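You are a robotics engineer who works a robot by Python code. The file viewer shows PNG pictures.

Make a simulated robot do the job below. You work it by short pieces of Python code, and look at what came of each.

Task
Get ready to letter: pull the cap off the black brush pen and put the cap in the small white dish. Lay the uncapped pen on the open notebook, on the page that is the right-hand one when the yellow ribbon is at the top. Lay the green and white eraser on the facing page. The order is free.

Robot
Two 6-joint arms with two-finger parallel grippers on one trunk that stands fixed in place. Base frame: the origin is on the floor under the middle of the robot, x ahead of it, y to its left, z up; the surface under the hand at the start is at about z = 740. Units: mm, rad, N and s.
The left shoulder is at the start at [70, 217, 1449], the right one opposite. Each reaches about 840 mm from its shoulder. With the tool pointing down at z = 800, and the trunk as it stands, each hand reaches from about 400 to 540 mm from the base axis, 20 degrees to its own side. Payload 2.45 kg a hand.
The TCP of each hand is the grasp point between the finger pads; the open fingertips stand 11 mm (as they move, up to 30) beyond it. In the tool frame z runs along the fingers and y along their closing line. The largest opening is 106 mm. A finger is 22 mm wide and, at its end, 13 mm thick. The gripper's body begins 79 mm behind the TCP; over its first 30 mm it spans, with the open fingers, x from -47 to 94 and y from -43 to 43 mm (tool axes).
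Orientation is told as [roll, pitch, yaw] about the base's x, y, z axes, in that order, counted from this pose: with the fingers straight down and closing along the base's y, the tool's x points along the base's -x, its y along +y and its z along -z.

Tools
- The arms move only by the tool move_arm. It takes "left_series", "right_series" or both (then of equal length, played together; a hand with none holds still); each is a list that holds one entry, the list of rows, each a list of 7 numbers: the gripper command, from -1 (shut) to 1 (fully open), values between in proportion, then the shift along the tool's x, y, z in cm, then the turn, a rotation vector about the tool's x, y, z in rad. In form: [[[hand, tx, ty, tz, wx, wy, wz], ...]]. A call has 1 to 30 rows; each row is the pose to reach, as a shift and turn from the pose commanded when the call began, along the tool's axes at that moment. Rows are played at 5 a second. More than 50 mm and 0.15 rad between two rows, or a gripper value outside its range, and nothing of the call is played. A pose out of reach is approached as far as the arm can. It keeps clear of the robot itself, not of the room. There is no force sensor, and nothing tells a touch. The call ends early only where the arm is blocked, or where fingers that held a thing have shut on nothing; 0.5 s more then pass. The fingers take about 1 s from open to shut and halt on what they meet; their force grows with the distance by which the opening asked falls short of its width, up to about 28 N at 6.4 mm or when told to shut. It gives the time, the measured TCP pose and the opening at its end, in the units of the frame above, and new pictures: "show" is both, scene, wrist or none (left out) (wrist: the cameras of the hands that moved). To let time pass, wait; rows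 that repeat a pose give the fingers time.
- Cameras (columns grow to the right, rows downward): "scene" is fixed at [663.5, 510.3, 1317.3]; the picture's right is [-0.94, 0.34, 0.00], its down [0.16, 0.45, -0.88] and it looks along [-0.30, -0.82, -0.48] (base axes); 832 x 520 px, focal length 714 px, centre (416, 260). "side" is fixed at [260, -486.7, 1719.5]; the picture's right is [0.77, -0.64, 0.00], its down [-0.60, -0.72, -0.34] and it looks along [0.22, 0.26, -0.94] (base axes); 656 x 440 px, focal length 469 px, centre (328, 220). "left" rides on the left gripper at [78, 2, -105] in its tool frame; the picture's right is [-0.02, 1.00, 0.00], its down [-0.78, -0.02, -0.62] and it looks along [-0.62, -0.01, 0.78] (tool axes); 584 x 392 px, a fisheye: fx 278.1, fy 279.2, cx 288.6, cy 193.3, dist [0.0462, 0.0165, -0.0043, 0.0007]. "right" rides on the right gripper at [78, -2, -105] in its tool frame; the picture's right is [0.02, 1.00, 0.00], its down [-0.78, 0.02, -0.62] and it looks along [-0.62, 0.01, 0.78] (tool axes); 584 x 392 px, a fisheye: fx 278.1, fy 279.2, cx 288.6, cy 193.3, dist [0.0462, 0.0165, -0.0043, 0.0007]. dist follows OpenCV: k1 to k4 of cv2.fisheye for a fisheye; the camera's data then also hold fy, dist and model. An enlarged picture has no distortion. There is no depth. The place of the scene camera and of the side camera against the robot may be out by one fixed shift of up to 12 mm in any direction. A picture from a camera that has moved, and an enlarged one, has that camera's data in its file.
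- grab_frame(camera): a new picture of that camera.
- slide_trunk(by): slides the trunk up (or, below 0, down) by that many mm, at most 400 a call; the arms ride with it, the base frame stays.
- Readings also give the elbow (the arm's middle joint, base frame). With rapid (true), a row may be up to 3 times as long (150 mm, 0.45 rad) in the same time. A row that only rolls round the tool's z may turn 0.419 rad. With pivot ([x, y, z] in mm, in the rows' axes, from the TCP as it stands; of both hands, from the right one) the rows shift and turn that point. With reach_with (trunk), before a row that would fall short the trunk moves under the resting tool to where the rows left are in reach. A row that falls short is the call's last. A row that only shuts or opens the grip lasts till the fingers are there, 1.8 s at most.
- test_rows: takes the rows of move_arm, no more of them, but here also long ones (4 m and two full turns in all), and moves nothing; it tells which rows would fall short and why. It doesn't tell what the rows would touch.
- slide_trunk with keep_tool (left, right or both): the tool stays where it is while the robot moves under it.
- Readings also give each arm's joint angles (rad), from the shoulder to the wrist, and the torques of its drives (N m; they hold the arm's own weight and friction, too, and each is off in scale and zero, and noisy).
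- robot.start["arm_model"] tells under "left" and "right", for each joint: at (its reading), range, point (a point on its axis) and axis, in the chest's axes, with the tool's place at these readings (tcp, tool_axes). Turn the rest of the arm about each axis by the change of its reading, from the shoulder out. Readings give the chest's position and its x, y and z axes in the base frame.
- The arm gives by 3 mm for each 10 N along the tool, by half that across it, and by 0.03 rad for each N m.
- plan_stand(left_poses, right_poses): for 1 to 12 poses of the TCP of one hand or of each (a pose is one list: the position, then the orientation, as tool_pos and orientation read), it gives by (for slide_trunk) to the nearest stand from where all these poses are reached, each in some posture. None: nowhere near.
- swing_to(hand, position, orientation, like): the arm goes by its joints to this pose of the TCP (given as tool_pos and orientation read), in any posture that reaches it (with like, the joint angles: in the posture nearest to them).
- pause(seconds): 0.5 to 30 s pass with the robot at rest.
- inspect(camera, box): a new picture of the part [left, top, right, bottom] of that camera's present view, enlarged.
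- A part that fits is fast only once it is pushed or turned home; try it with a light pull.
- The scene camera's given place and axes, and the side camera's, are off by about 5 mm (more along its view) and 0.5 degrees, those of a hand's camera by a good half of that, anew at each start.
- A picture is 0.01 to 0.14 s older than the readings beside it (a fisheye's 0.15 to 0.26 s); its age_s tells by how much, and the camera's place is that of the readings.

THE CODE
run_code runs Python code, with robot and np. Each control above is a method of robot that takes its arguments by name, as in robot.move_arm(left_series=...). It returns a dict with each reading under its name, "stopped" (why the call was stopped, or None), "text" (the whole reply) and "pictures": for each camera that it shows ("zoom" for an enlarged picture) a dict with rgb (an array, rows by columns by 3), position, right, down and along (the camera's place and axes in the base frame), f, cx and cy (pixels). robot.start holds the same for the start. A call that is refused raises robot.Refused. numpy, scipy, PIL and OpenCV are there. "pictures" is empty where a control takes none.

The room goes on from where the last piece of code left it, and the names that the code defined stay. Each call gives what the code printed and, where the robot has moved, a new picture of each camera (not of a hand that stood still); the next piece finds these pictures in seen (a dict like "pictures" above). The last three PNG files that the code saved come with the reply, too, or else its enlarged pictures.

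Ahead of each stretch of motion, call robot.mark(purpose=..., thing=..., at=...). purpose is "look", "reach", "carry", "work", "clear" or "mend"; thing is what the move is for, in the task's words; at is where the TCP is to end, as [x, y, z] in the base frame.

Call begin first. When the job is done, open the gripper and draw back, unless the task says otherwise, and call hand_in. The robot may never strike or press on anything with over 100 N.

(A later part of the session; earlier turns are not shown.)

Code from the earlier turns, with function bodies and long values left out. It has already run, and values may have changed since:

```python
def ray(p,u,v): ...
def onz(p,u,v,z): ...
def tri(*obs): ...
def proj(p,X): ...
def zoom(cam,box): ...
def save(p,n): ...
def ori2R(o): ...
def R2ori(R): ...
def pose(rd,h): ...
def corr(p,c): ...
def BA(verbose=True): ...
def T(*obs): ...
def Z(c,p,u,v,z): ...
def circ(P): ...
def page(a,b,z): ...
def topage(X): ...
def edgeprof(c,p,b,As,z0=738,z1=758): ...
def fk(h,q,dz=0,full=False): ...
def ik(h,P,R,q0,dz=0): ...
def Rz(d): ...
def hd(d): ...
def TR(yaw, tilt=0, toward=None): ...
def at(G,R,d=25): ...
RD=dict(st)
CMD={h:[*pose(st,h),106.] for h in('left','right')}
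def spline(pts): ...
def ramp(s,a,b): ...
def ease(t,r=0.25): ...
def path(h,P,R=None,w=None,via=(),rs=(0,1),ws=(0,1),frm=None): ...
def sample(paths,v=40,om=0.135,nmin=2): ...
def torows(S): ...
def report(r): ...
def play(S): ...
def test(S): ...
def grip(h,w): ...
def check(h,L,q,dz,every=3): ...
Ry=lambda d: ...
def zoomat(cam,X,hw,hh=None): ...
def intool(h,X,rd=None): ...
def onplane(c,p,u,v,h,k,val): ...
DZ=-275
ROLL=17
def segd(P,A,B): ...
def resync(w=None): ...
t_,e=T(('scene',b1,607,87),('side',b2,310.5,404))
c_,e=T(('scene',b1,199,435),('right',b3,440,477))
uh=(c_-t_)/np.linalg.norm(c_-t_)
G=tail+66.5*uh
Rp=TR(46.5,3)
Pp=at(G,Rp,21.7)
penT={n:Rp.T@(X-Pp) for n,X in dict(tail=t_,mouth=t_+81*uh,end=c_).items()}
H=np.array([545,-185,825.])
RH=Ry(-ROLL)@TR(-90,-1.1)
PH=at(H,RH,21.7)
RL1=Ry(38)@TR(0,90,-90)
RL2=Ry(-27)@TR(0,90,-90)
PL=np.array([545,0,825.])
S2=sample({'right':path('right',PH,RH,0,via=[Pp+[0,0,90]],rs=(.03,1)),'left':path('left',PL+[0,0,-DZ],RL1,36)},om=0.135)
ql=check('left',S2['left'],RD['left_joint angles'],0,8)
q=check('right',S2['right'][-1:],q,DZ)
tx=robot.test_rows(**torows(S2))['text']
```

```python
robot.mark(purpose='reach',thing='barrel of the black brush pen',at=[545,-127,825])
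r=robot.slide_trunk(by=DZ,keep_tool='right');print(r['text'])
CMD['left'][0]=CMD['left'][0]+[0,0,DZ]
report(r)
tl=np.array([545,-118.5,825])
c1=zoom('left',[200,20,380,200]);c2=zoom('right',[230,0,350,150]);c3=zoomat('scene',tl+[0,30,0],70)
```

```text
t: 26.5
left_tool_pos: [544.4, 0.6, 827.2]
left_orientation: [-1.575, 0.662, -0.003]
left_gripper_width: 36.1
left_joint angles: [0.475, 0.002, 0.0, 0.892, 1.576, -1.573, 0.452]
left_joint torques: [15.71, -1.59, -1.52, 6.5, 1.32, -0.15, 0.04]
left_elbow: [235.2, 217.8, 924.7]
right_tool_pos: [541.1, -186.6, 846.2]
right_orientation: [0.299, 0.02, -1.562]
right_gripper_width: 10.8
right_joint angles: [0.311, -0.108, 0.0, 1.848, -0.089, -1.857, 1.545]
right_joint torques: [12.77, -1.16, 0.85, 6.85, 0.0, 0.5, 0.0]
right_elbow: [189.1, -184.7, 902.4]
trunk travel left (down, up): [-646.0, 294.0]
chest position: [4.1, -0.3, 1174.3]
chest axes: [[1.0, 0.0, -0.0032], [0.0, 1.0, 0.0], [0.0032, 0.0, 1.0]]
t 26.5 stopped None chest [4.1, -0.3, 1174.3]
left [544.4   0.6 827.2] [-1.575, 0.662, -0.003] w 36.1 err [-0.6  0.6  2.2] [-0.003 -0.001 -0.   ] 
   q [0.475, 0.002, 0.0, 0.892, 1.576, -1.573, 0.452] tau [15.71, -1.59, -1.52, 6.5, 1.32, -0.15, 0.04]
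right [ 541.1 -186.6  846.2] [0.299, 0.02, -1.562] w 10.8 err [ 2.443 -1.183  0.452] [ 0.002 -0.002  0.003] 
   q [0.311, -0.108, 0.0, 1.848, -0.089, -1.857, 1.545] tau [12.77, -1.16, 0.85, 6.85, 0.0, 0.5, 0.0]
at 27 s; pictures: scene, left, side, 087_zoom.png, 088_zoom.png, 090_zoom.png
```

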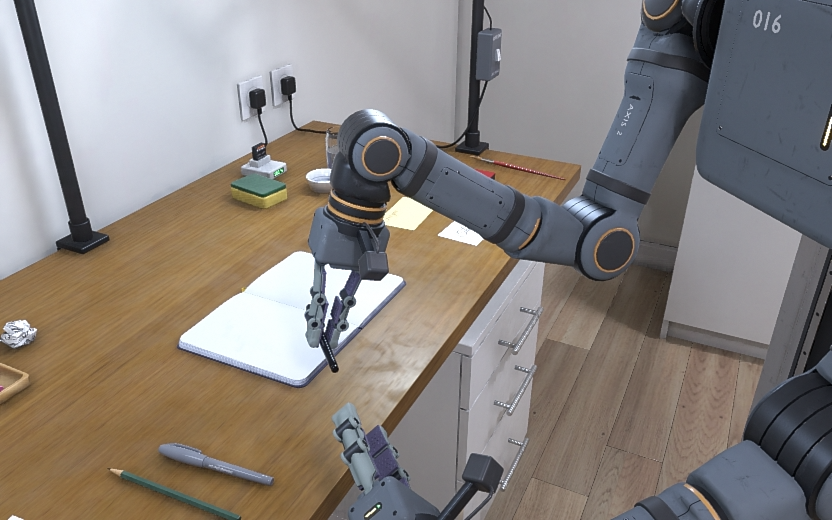

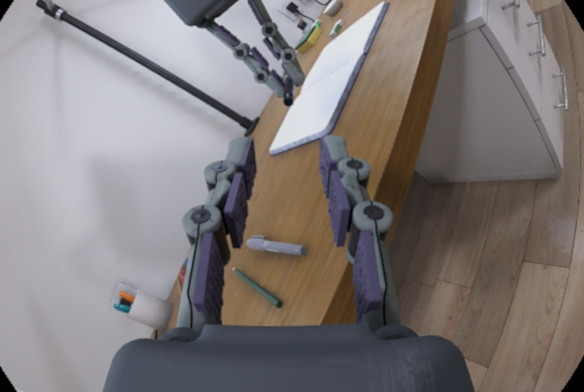

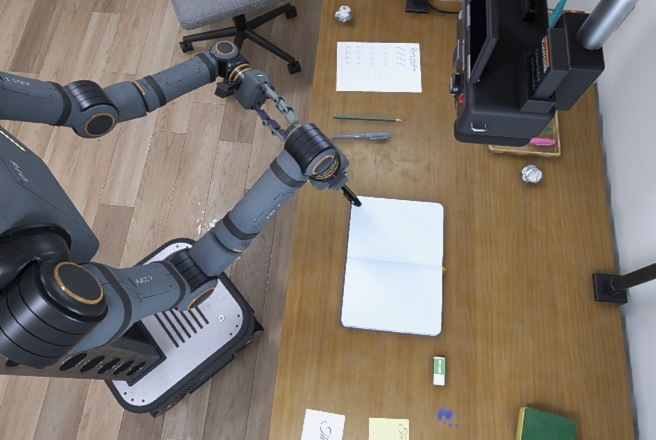

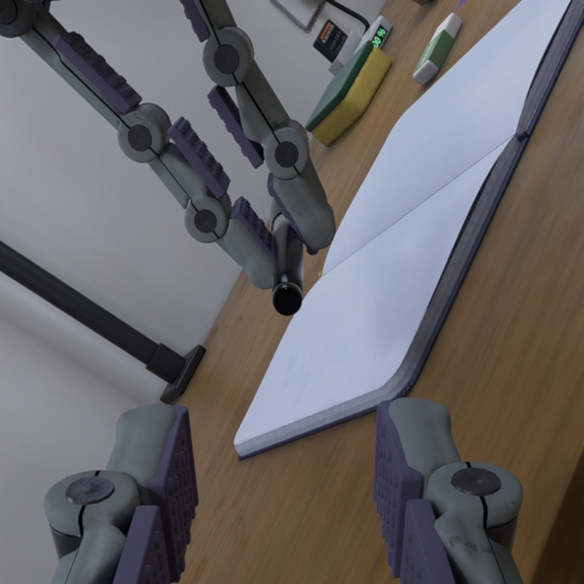

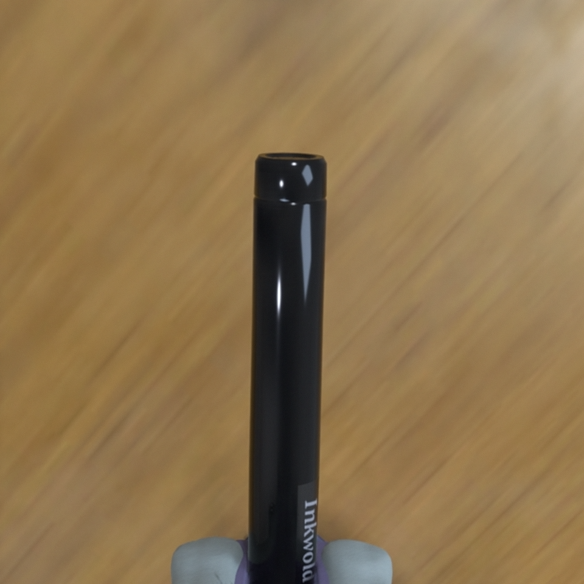

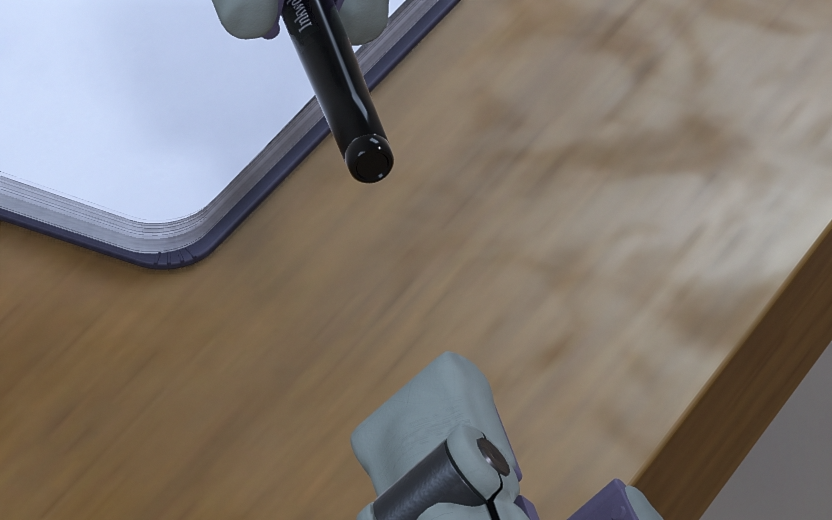

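```python
tl,e=T(('scene',c3,371,163),('left',c1,287,301),('right',c2,291,155));print(tl,e,intool('left',tl),intool('right',tl))
X,e=T(('scene',c3,492,456),('left',c1,90,489));print('left pin',X,e,intool('left',X))
print(onplane('left',c1,90,489,'left',0,12.1),onplane('left',c1,475,481,'left',0,12.1))
c4=zoom('side',[330,170,380,215])
p,R=pose(RD,'right');print({n:p+R@v for n,v in penT.items()})
```

```text
[ 546.091 -118.528  825.475] [0.527 2.303 2.274] [ -2.676   0.602 119.121] [67.598 -1.163 22.748]
left pin [552.723   1.446 856.595] [0.807 0.807] [ 11.507 -28.304  -0.752]
[ 12.1   -28.503  -0.21 ] [12.1   32.467 -0.354]
{'tail': array([ 547.311, -119.629,  825.523]), 'mouth': array([ 547.527, -200.629,  825.455]), 'end': array([ 547.681, -258.438,  825.406])}
at 27 s; pictures: 092_zoom.png
```

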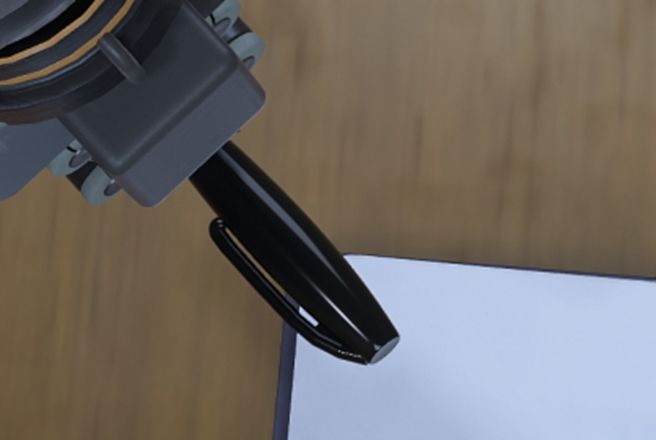

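```python
PL1=CMD['left'][0]+np.array([1.6,-127.3,-1.2])
S=sample({'left':path('left',PL1,RL1,28)},v=28)
tx=robot.test_rows(**torows(S))['text'];print(tx)
if 'every row' in tx: r=play(S)
c1=zoom('left',[220,80,360,220]);c2=zoom('right',[210,0,370,170]);c3=zoomat('scene',tl+[0,-30,10],60)
```

```text
every row is in reach
t 28.5 stopped None chest [4.1, -0.8, 1174.3]
left [ 547.6 -126.8  823.7] [-1.572, 0.658, -0.001] w 27.7 err [ 1.   0.5 -0.1] [-0.001 -0.005 -0.   ] 
   q [0.562, -0.227, 0.0, 0.707, 1.422, -1.401, 0.367] tau [15.5, -5.16, -1.51, 6.87, 1.26, -0.24, 0.13]
right [ 541.5 -186.8  844.2] [0.299, 0.02, -1.562] w 10.8 err [ 2.843 -1.383 -1.548] [ 0.002 -0.002  0.003] 
   q [0.311, -0.108, 0.0, 1.848, -0.089, -1.855, 1.545] tau [12.58, -1.09, 0.86, 7.0, 0.0, 0.53, -0.02]
at 29 s; pictures: scene, left, side, 095_zoom.png, 096_zoom.png, 098_zoom.png
```

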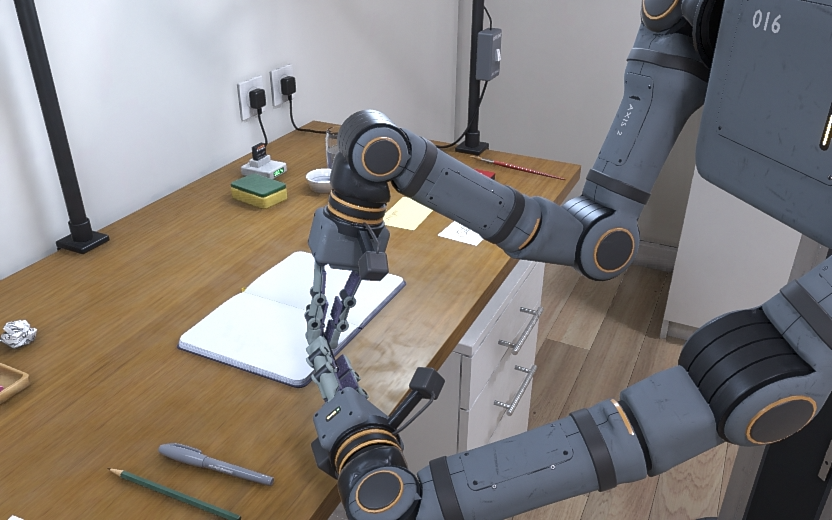

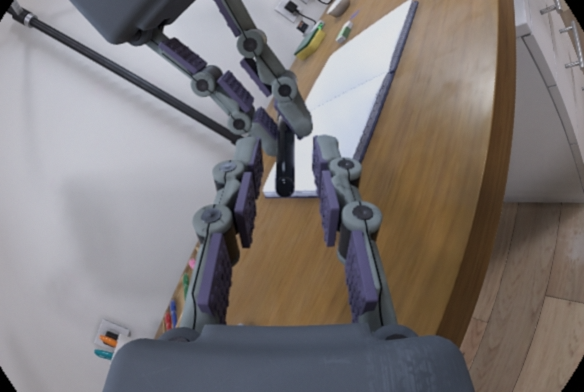

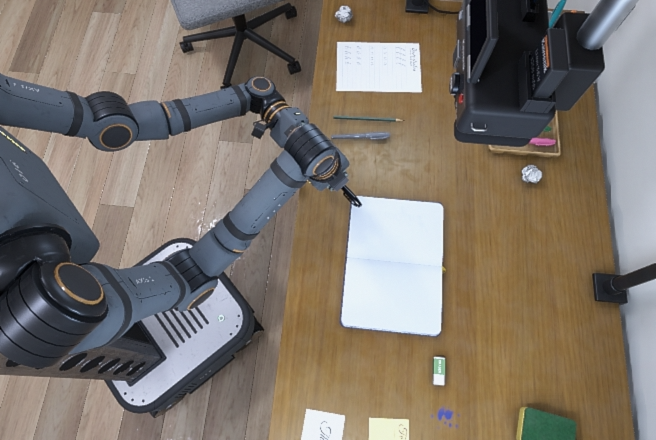

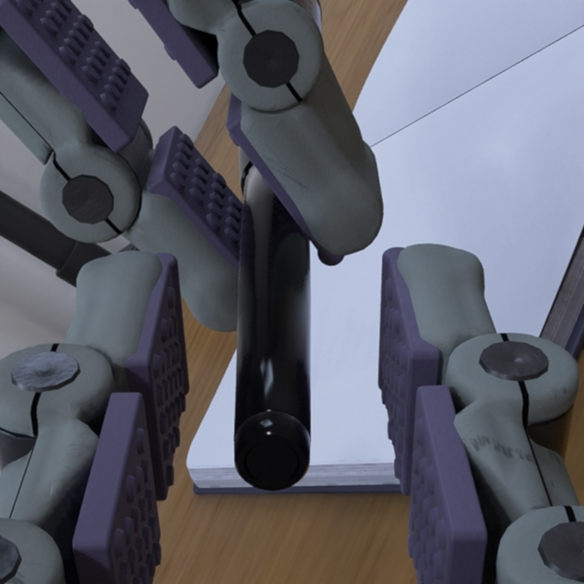

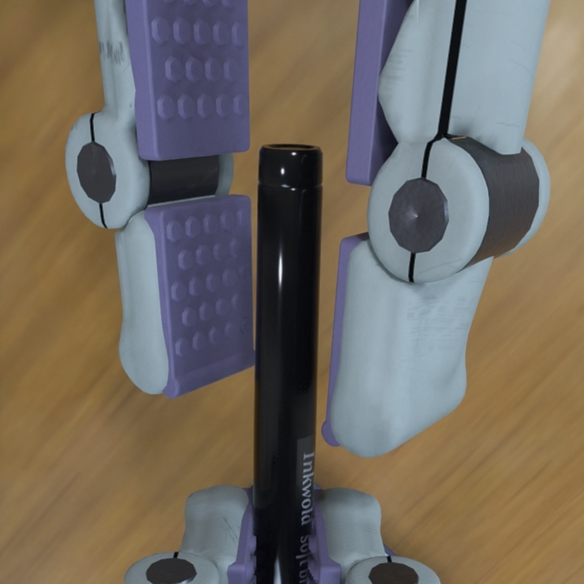

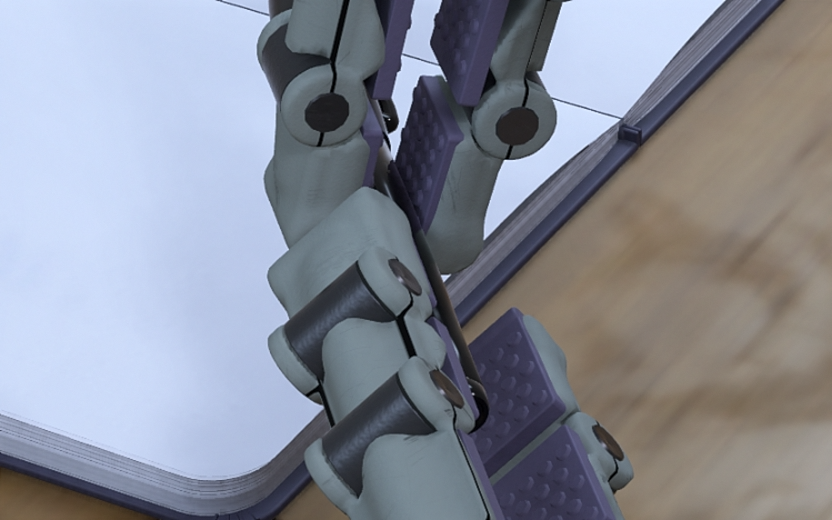

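```python
Xt,e=T(('left',c1,272,458),('right',c2,290,148));xt=intool('left',Xt);print(Xt,e,xt)
pa=intool('left',T(('left',c1,45,370),('right',c2,418,215))[0]);pb=intool('left',T(('left',c1,513,359),('right',c2,96,173))[0]);print(pa,pb)
off=xt-((pa+pb)/2-[12.1,0,-1]);print('tail rel. fingers',off)
if abs(off[0])<3 and abs(off[1])<1.5:
    r=play({'left':[(PL1-0.6*RL1[:,1],RL1,0)]})
    c1=zoom('left',[220,80,360,220]);c2=zoom('right',[210,0,370,170])
```

```text
[ 545.978 -119.636  825.914] [3.023 3.023] [ 2.643 -0.764 -7.161]
[ 12.494 -25.842  -2.728] [12.532 26.405 -3.208]
tail rel. fingers [ 2.23  -1.045 -5.193]
t 29.5 stopped None chest [4.1, -0.8, 1174.3]
left [ 547.4 -126.2  824.5] [-1.57, 0.658, 0.0] w 10.4 err [0.431 1.1   0.227] [ 0.001 -0.005 -0.   ] 
   q [0.557, -0.227, 0.0, 0.719, 1.419, -1.401, 0.375] tau [15.1, -5.41, -1.6, 6.85, 1.36, -0.53, 0.12]
right [ 541.3 -186.6  844.4] [0.298, 0.022, -1.562] w 10.8 err [ 2.643 -1.183 -1.348] [ 0.004 -0.001  0.003] 
   q [0.311, -0.108, 0.0, 1.848, -0.087, -1.857, 1.543] tau [12.41, -0.95, 0.86, 6.97, -0.05, 0.74, 0.01]
at 30 s; pictures: scene, left, side, 101_zoom.png, 102_zoom.png
```

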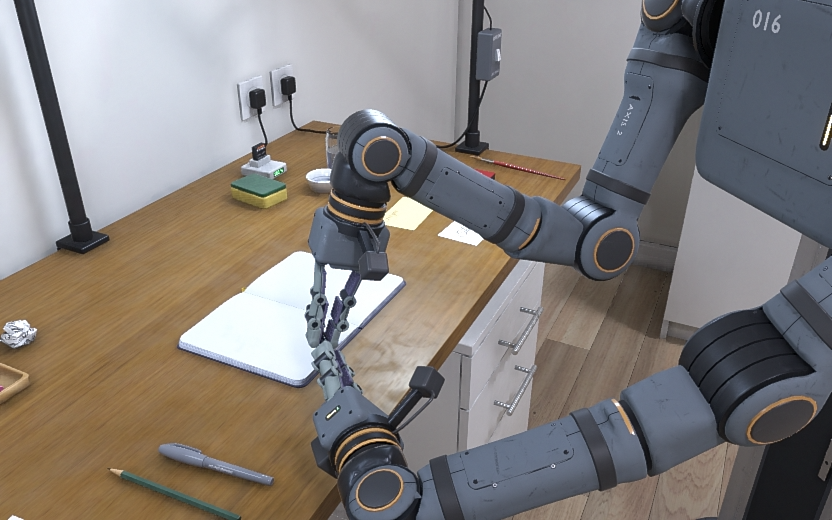

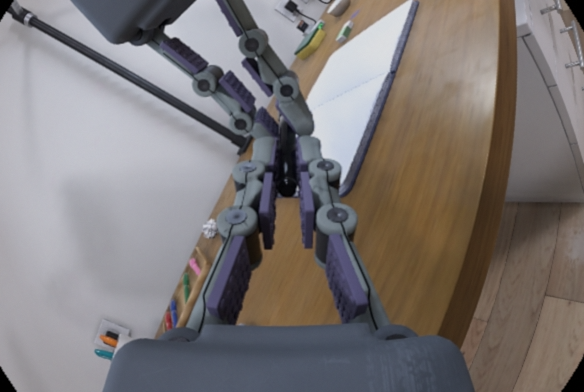

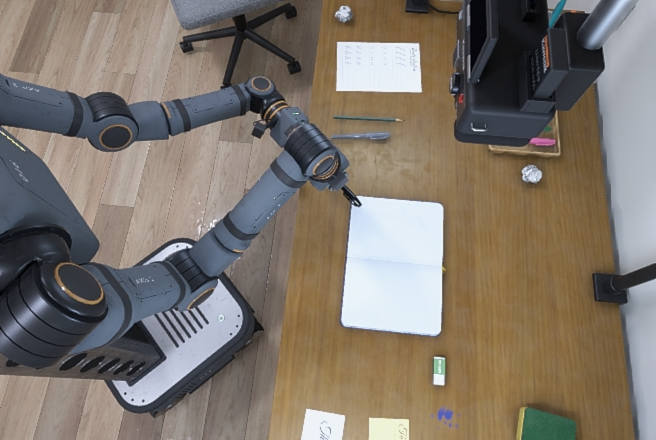

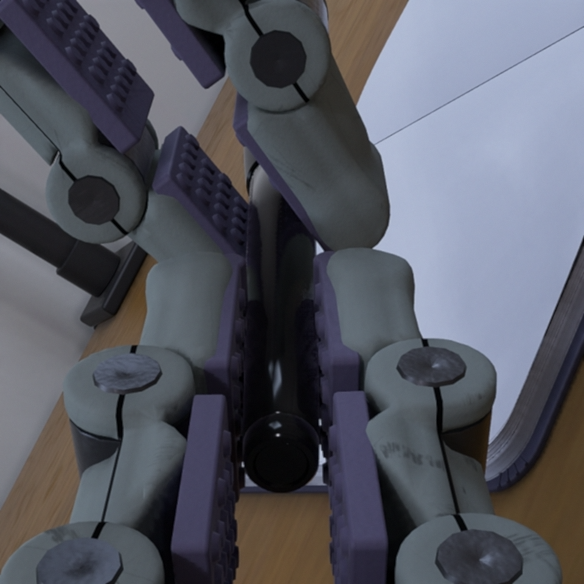

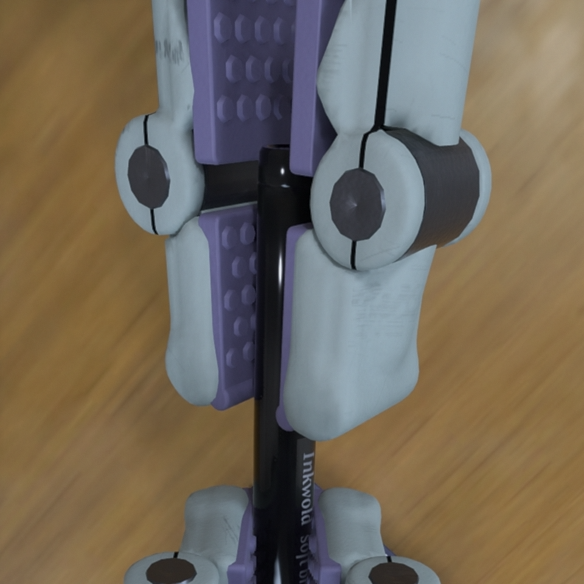

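```python
RC=Ry(-ROLL)@TR(-90,20)
HC=H+np.array([0,-(105-66.5),0]);PC=at(HC,RC,20)
robot.mark(purpose='reach',thing='cap of the black brush pen',at=[float(x) for x in PC])
r=grip('right',36)
c1=zoom('left',[220,70,360,210]);c2=zoom('right',[180,40,400,270]);c4=zoom('side',[330,170,380,215])
```

```text
t 30.3 stopped None chest [4.1, -0.8, 1174.3]
left [ 547.  -126.3  824.6] [-1.572, 0.658, -0.001] w 10.4 err [0.031 1.    0.327] [-0.001 -0.005 -0.   ] 
   q [0.557, -0.227, 0.0, 0.717, 1.419, -1.403, 0.374] tau [15.7, -4.31, -1.5, 6.56, 1.34, -0.26, 0.09]
right [ 541.4 -186.8  844.4] [0.298, 0.022, -1.57] w 35.8 err [ 2.743 -1.383 -1.348] [ 0.004 -0.001 -0.005] 
   q [0.311, -0.11, 0.0, 1.847, -0.093, -1.857, 1.552] tau [12.23, -2.09, 0.77, 7.07, -0.04, 0.5, 0.01]
at 30 s; pictures: scene, right, side, 105_zoom.png, 106_zoom.png, 107_zoom.png
```

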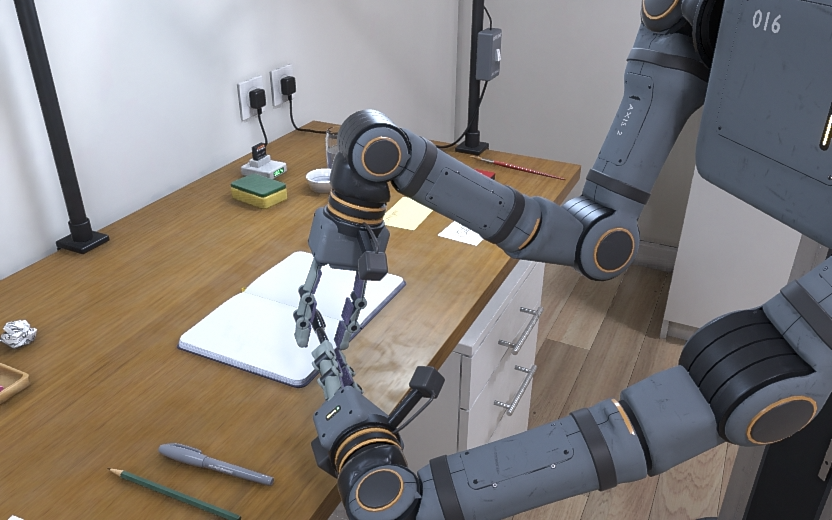

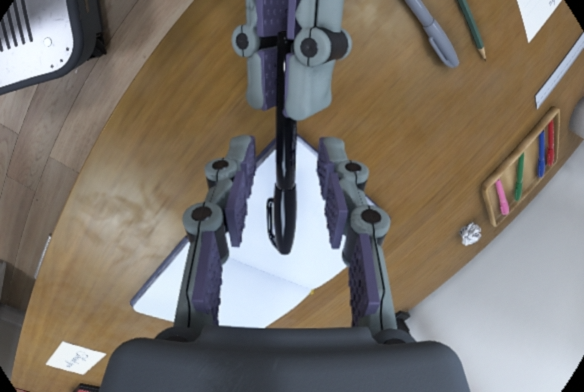

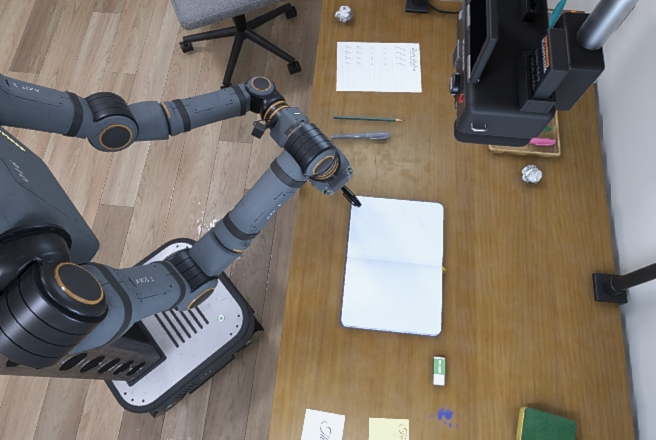

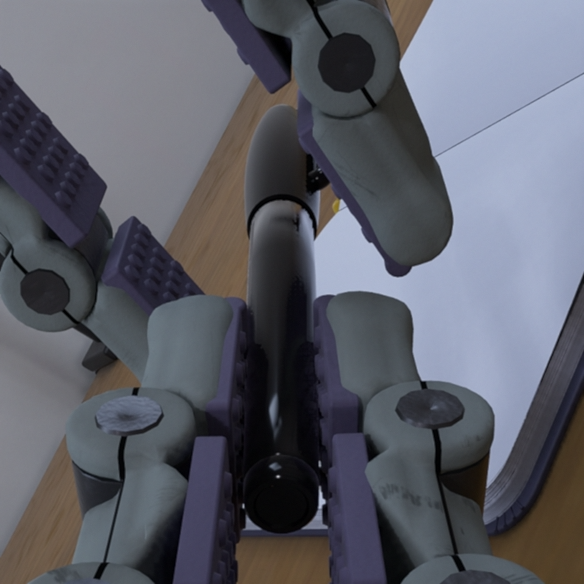

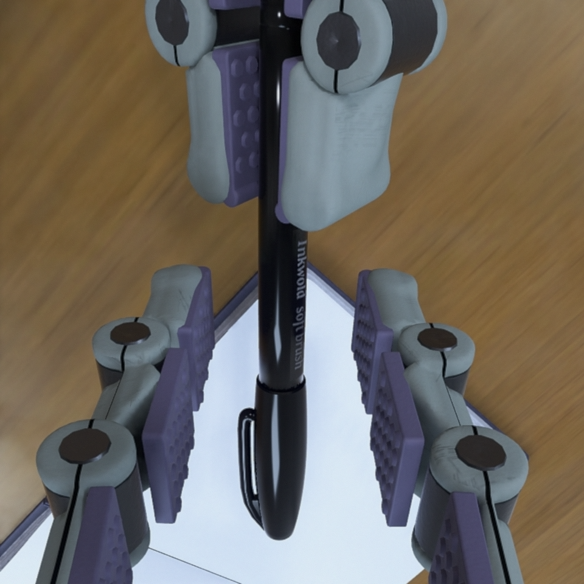

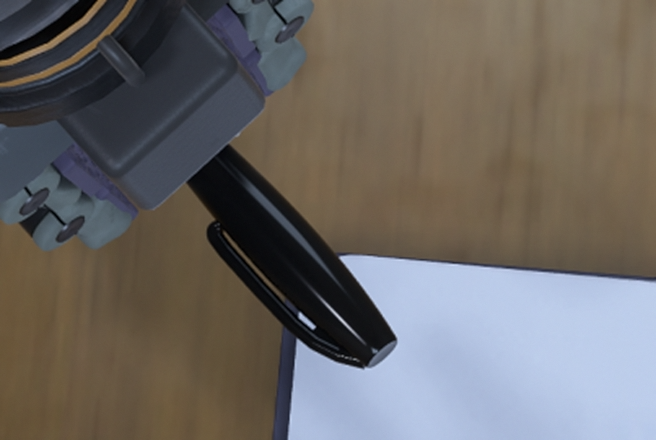

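```python
RL2=Ry(-32)@TR(0,90,-90)
axisP=CMD['left'][0]+2.0*RL1[:,0]
PL2=axisP-2.0*RL2[:,0]
PC=at(HC,RC,20)-0.5*RC[:,1]
S=sample({'left':path('left',PL2,RL2,0),'right':path('right',PC,RC,32)})
tx=robot.test_rows(**torows(S))['text'];print(tx)
if 'every row' in tx: r=play(S)
c1=zoom('left',[220,60,360,200]);c2=zoom('right',[210,70,370,230]);c4=zoom('side',[330,170,380,215])
```

```text
right hand would fall short: row 6, 7, 8, 9, 10, 11, 12, 13 (row 6: the arm would meet the robot's body; short by 5.0 mm and 0.07 rad; the last pose is in reach with the trunk moved by 250.0 mm; with reach_with the robot looks for a place from which the rows are in reach)
at 30 s; pictures: scene, side, 110_zoom.png, 111_zoom.png, 112_zoom.png
```

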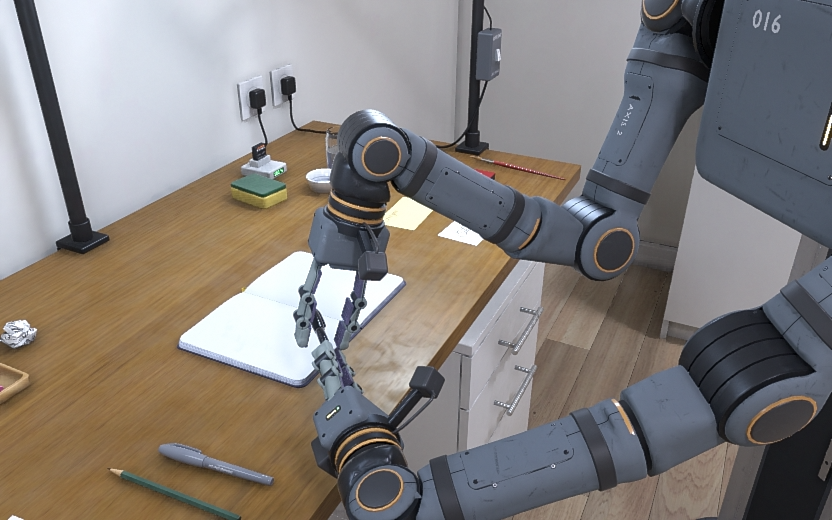

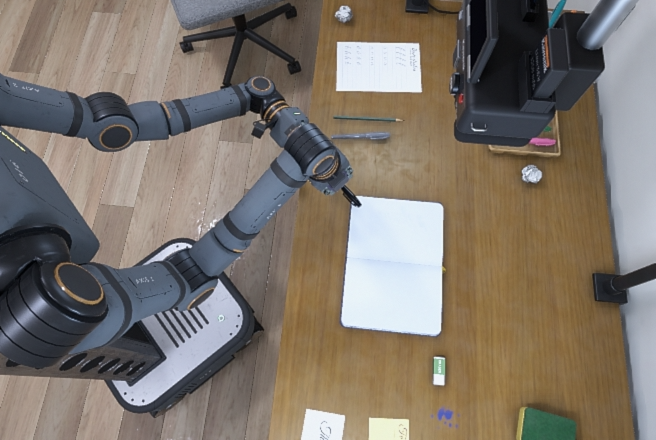

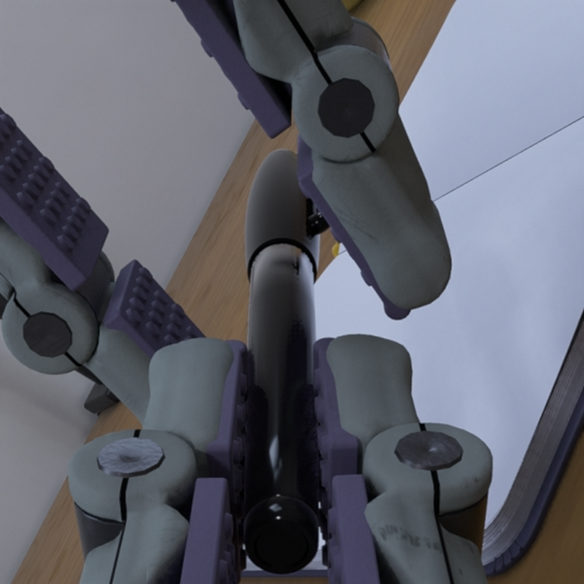

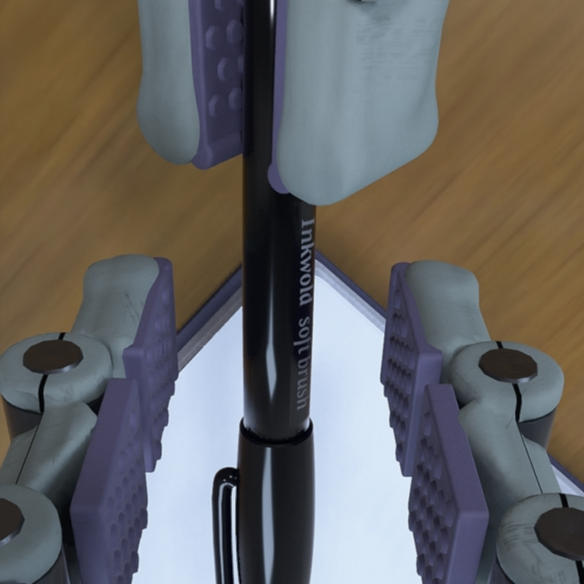

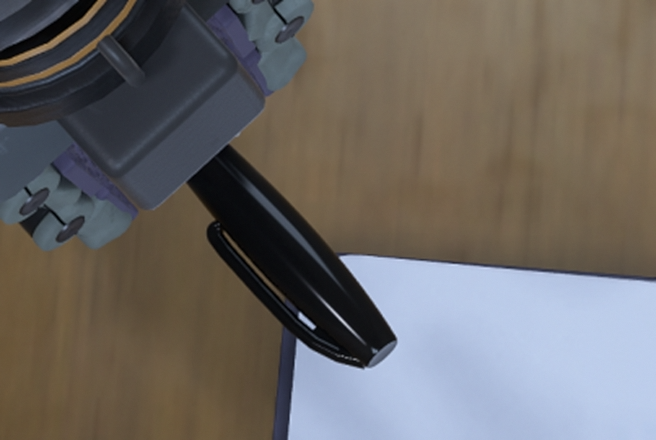

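```python
for tilt,dy in [(11,0),(13,0),(15,0),(16,-15),(18,-20),(20,-30)]:
    RC=Ry(-ROLL)@TR(-90,tilt);PC=at(HC+[0,dy,0],RC,20)-0.5*RC[:,1]
    S=sample({'left':path('left',PL2+[0,dy,0],RL2,0),'right':path('right',PC,RC,32)})
    print(tilt,dy,ik('right',PC,RC,RD['right_joint angles'],DZ)[0],robot.test_rows(**torows(S))['text'][:150])
```

```text
11 0 [ 0.303 -0.154  0.     1.824 -0.358 -1.815  1.482] every row is in reach
13 0 [ 0.301 -0.186  0.     1.816 -0.425 -1.8    1.47 ] right hand would fall short: row 10, 11, 12, 13 (row 10: the arm would meet the robot's body; short by 4.0 mm and 0.035 rad; the last pose is in reach
15 0 [ 0.3   -0.216  0.     1.807 -0.49  -1.783  1.46 ] right hand would fall short: row 8, 9, 10, 11, 12, 13 (row 8: the arm would meet the robot's body; short by 5.0 mm and 0.035 rad; the last pose is in 
16 -15 [ 0.3   -0.172  0.     1.81  -0.463 -1.789  1.464] left hand would fall short: row 10, 11, 12, 13 (row 10: the arm would meet the robot's body; short by 2.0 mm and 0.122 rad; the last pose is in reach 
18 -20 [ 0.299 -0.182  0.     1.802 -0.508 -1.776  1.458] left hand would fall short: row 8, 9, 10, 11, 12, 13 (row 8: the arm would meet the robot's body; short by 1.0 mm and 0.07 rad; the last pose is in re
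20 -30 [ 0.298 -0.172  0.     1.796 -0.533 -1.767  1.457] left hand would fall short: row 7, 8, 9, 10, 11, 12, 13 (row 7: the arm would meet the robot's body; short by 4.0 mm and 0.175 rad; the last pose is i
at 30 s; pictures: scene, side
```

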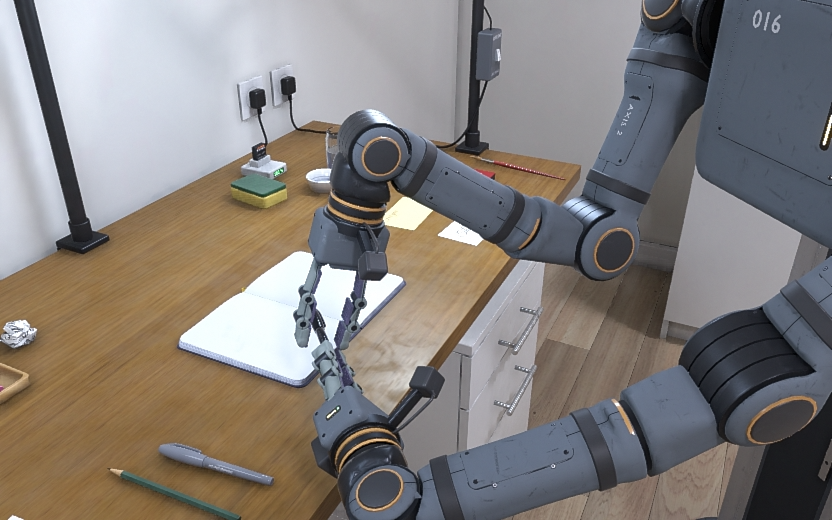

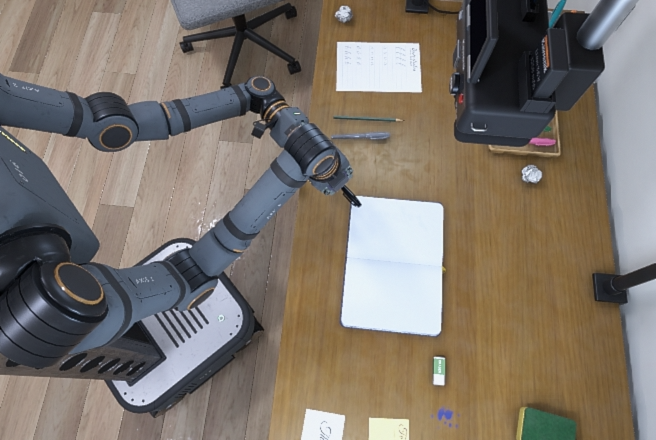

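```python
RC=Ry(-ROLL)@TR(-90,10);PC=at(HC,RC,20)-0.5*RC[:,1]
robot.mark(purpose='reach',thing='cap of the black brush pen',at=[float(x) for x in PC])
S=sample({'left':path('left',PL2,RL2,0),'right':path('right',PC,RC,32)})
tx=robot.test_rows(**torows(S))['text'];print(tx)
if 'every row' in tx: r=play(S)
c1=zoom('left',[220,60,360,200]);c2=zoom('right',[210,70,370,230]);c4=zoom('side',[330,170,380,215])
```

```text
every row is in reach
t 33.4 stopped None chest [4.2, -0.8, 1174.3]
left [ 545.9 -128.7  826.8] [-1.574, -0.558, 0.003] w 10.4 err [-1.189 -1.4    0.236] [-0.003  0.001  0.001] 
   q [0.548, -0.23, 0.0, 0.737, 1.419, -1.4, -0.836] tau [16.04, -4.45, -1.53, 6.66, 1.28, -0.21, 0.04]
right [ 539.9 -223.2  842.5] [0.299, -0.165, -1.625] w 33.2 err [ 1.137 -3.173 -1.189] [ 0.002  0.002 -0.003] 
   q [0.307, -0.138, 0.0, 1.831, -0.321, -1.829, 1.492] tau [12.35, -1.14, 0.75, 7.08, -0.19, 0.52, 0.0]
at 33 s; pictures: scene, right, left, side, 123_zoom.png, 124_zoom.png, 125_zoom.png
```

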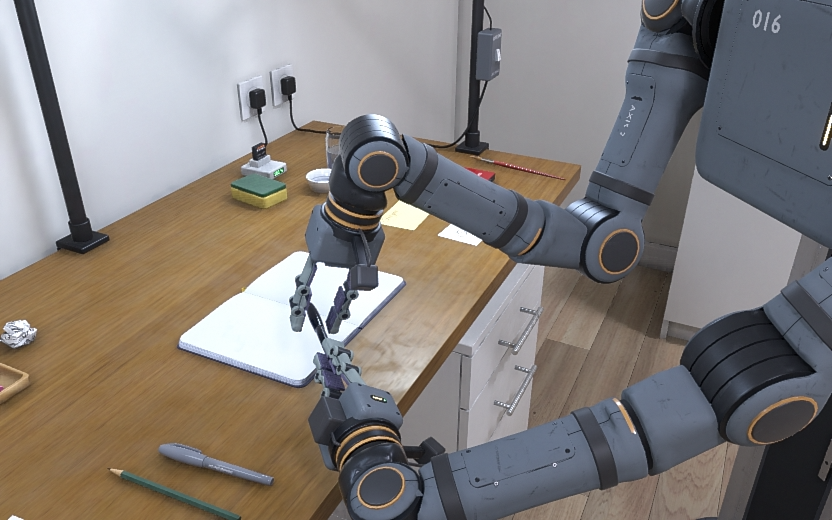

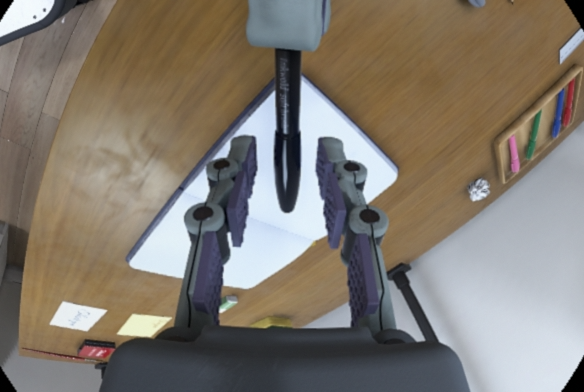

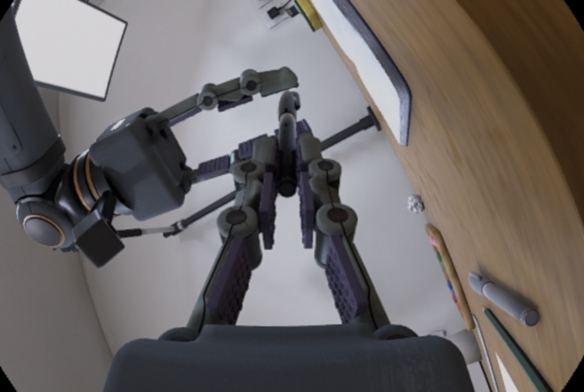

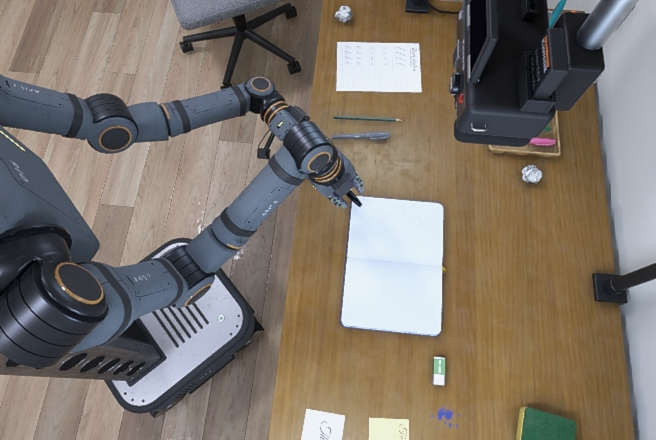

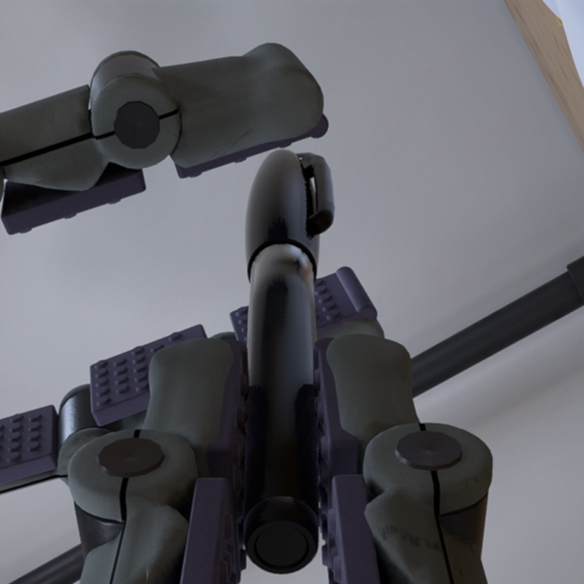

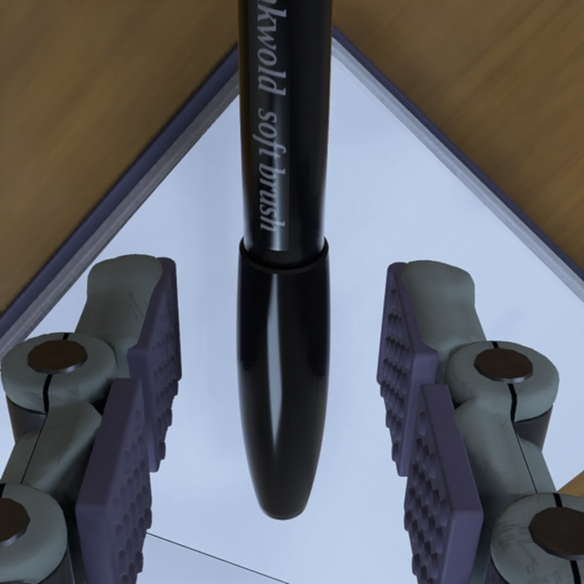

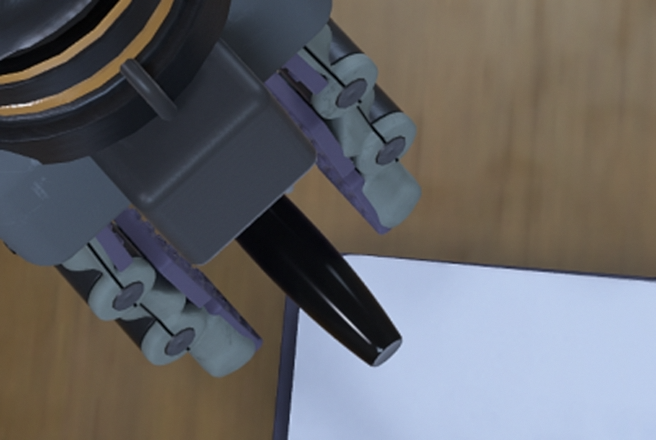

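```python
Xm,e=T(('left',c1,282,272),('right',c2,284,250));print('mouth',Xm,e,intool('right',Xm))
Xe,e=T(('side',c4,386,352),('right',c2,281,505),('left',c1,281,165));print('end',Xe,e,intool('right',Xe))
Xp,e=T(('left',c1,137,125),('right',c2,57,355));print('pin',e,intool('right',Xp))
Xp2,e=T(('left',c1,324,133),('right',c2,174,261));print('tip',e,intool('right',Xp2))
zmid=(intool('right',Xm)[2]+intool('right',Xe)[2])/2
if 15<zmid<23.5:
    r=grip('right',0)
    c1=zoom('left',[220,60,360,200]);c2=zoom('right',[210,70,370,230])
```

```text
mouth [ 547.168 -202.51   825.954] [1.899 1.899] [23.485  2.075 14.1  ]
end [ 546.353 -258.139  826.118] [1.342 2.862 1.589] [-31.378   1.535  23.319]
pin [1.939 1.939] [ 15.357 -27.546  -0.793]
tip [2.048 2.048] [ 13.875 -15.146  29.009]
t 34.1 stopped None chest [4.1, -0.8, 1174.3]
left [ 545.9 -128.6  826.8] [-1.574, -0.56, 0.004] w 10.4 err [-1.189 -1.3    0.236] [-0.003 -0.002  0.002] 
   q [0.548, -0.23, 0.0, 0.737, 1.419, -1.4, -0.836] tau [16.25, -4.64, -1.58, 6.52, 1.36, -0.24, 0.11]
right [ 539.9 -223.3  842.4] [0.305, -0.165, -1.627] w 13.7 err [ 1.137 -3.273 -1.289] [ 0.002 -0.004 -0.004] 
   q [0.302, -0.14, 0.0, 1.836, -0.325, -1.82, 1.491] tau [12.06, -2.03, 0.75, 6.95, -0.26, 0.51, 0.0]
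at 34 s; pictures: scene, right, side, 128_zoom.png, 129_zoom.png
```

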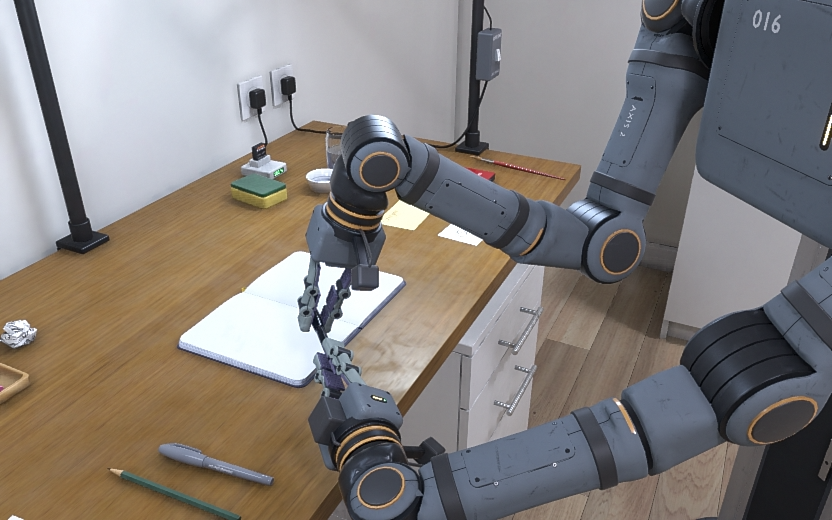

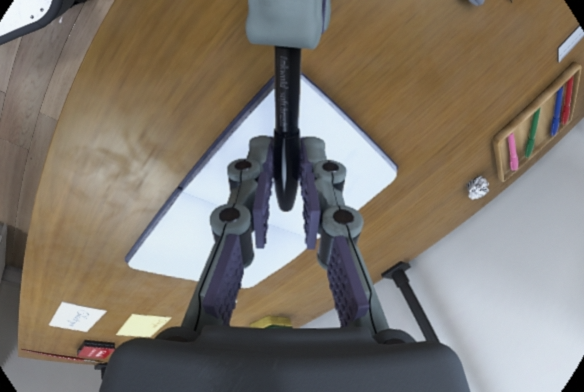

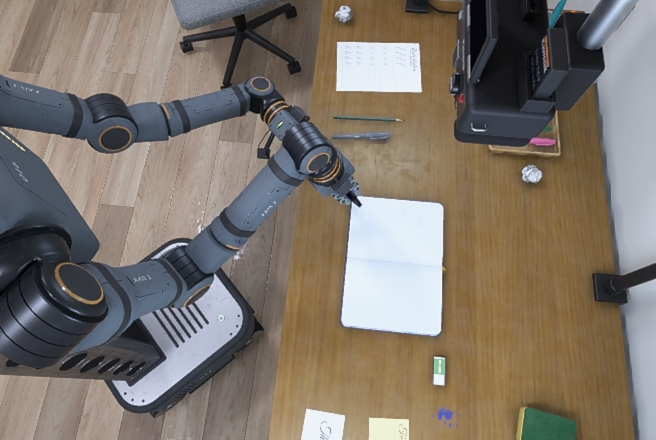

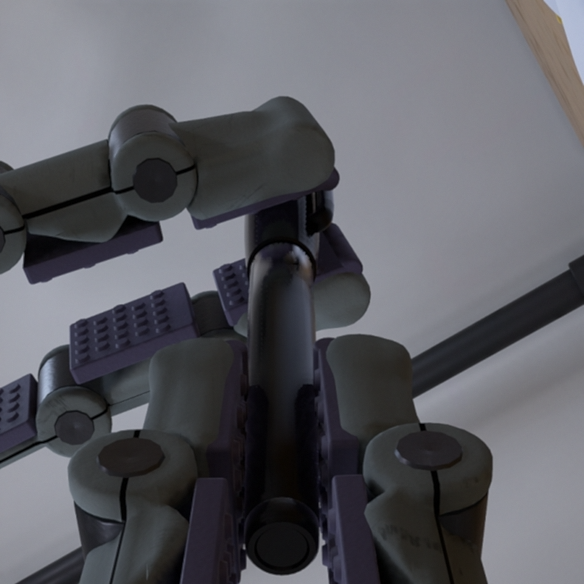

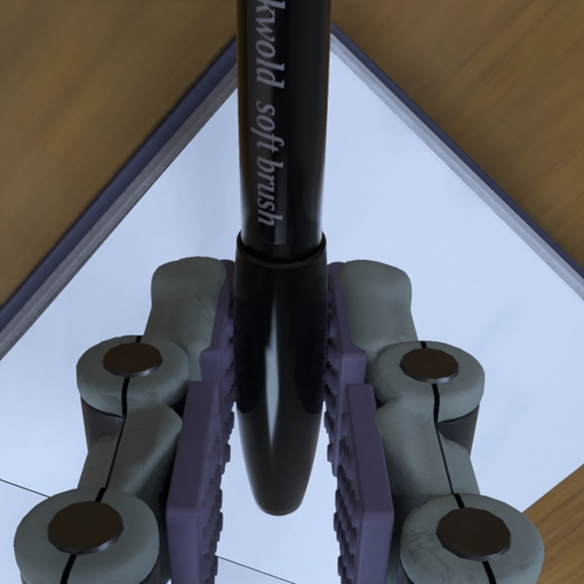

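```python
robot.mark(purpose='work',thing='cap of the black brush pen',at=[float(x) for x in PC+[0,-65,0]])
r=play(sample({'right':path('right',PC+[0,-22,0])},v=4.5))
c1=zoom('left',[220,60,360,200]);c2=zoom('right',[190,0,390,230])
```

```text
t 35.9 stopped None chest [3.7, -1.6, 1173.3]
left [ 546.1 -127.4  827.4] [-1.571, -0.56, 0.001] w 10.4 err [-0.989 -0.1    0.836] [-0.    -0.001  0.001] 
   q [0.548, -0.23, 0.0, 0.74, 1.415, -1.401, -0.833] tau [16.04, -4.94, -1.56, 6.59, 1.55, -0.24, 0.05]
right [ 539.9 -242.   843.1] [0.305, -0.163, -1.627] w 13.7 err [ 1.137  0.027 -0.589] [ 0.004 -0.004 -0.004] 
   q [0.302, -0.054, 0.0, 1.843, -0.236, -1.833, 1.511] tau [11.41, -0.05, 0.83, 7.16, -0.23, 0.35, 0.01]
at 36 s; pictures: scene, right, side, 132_zoom.png, 133_zoom.png
```

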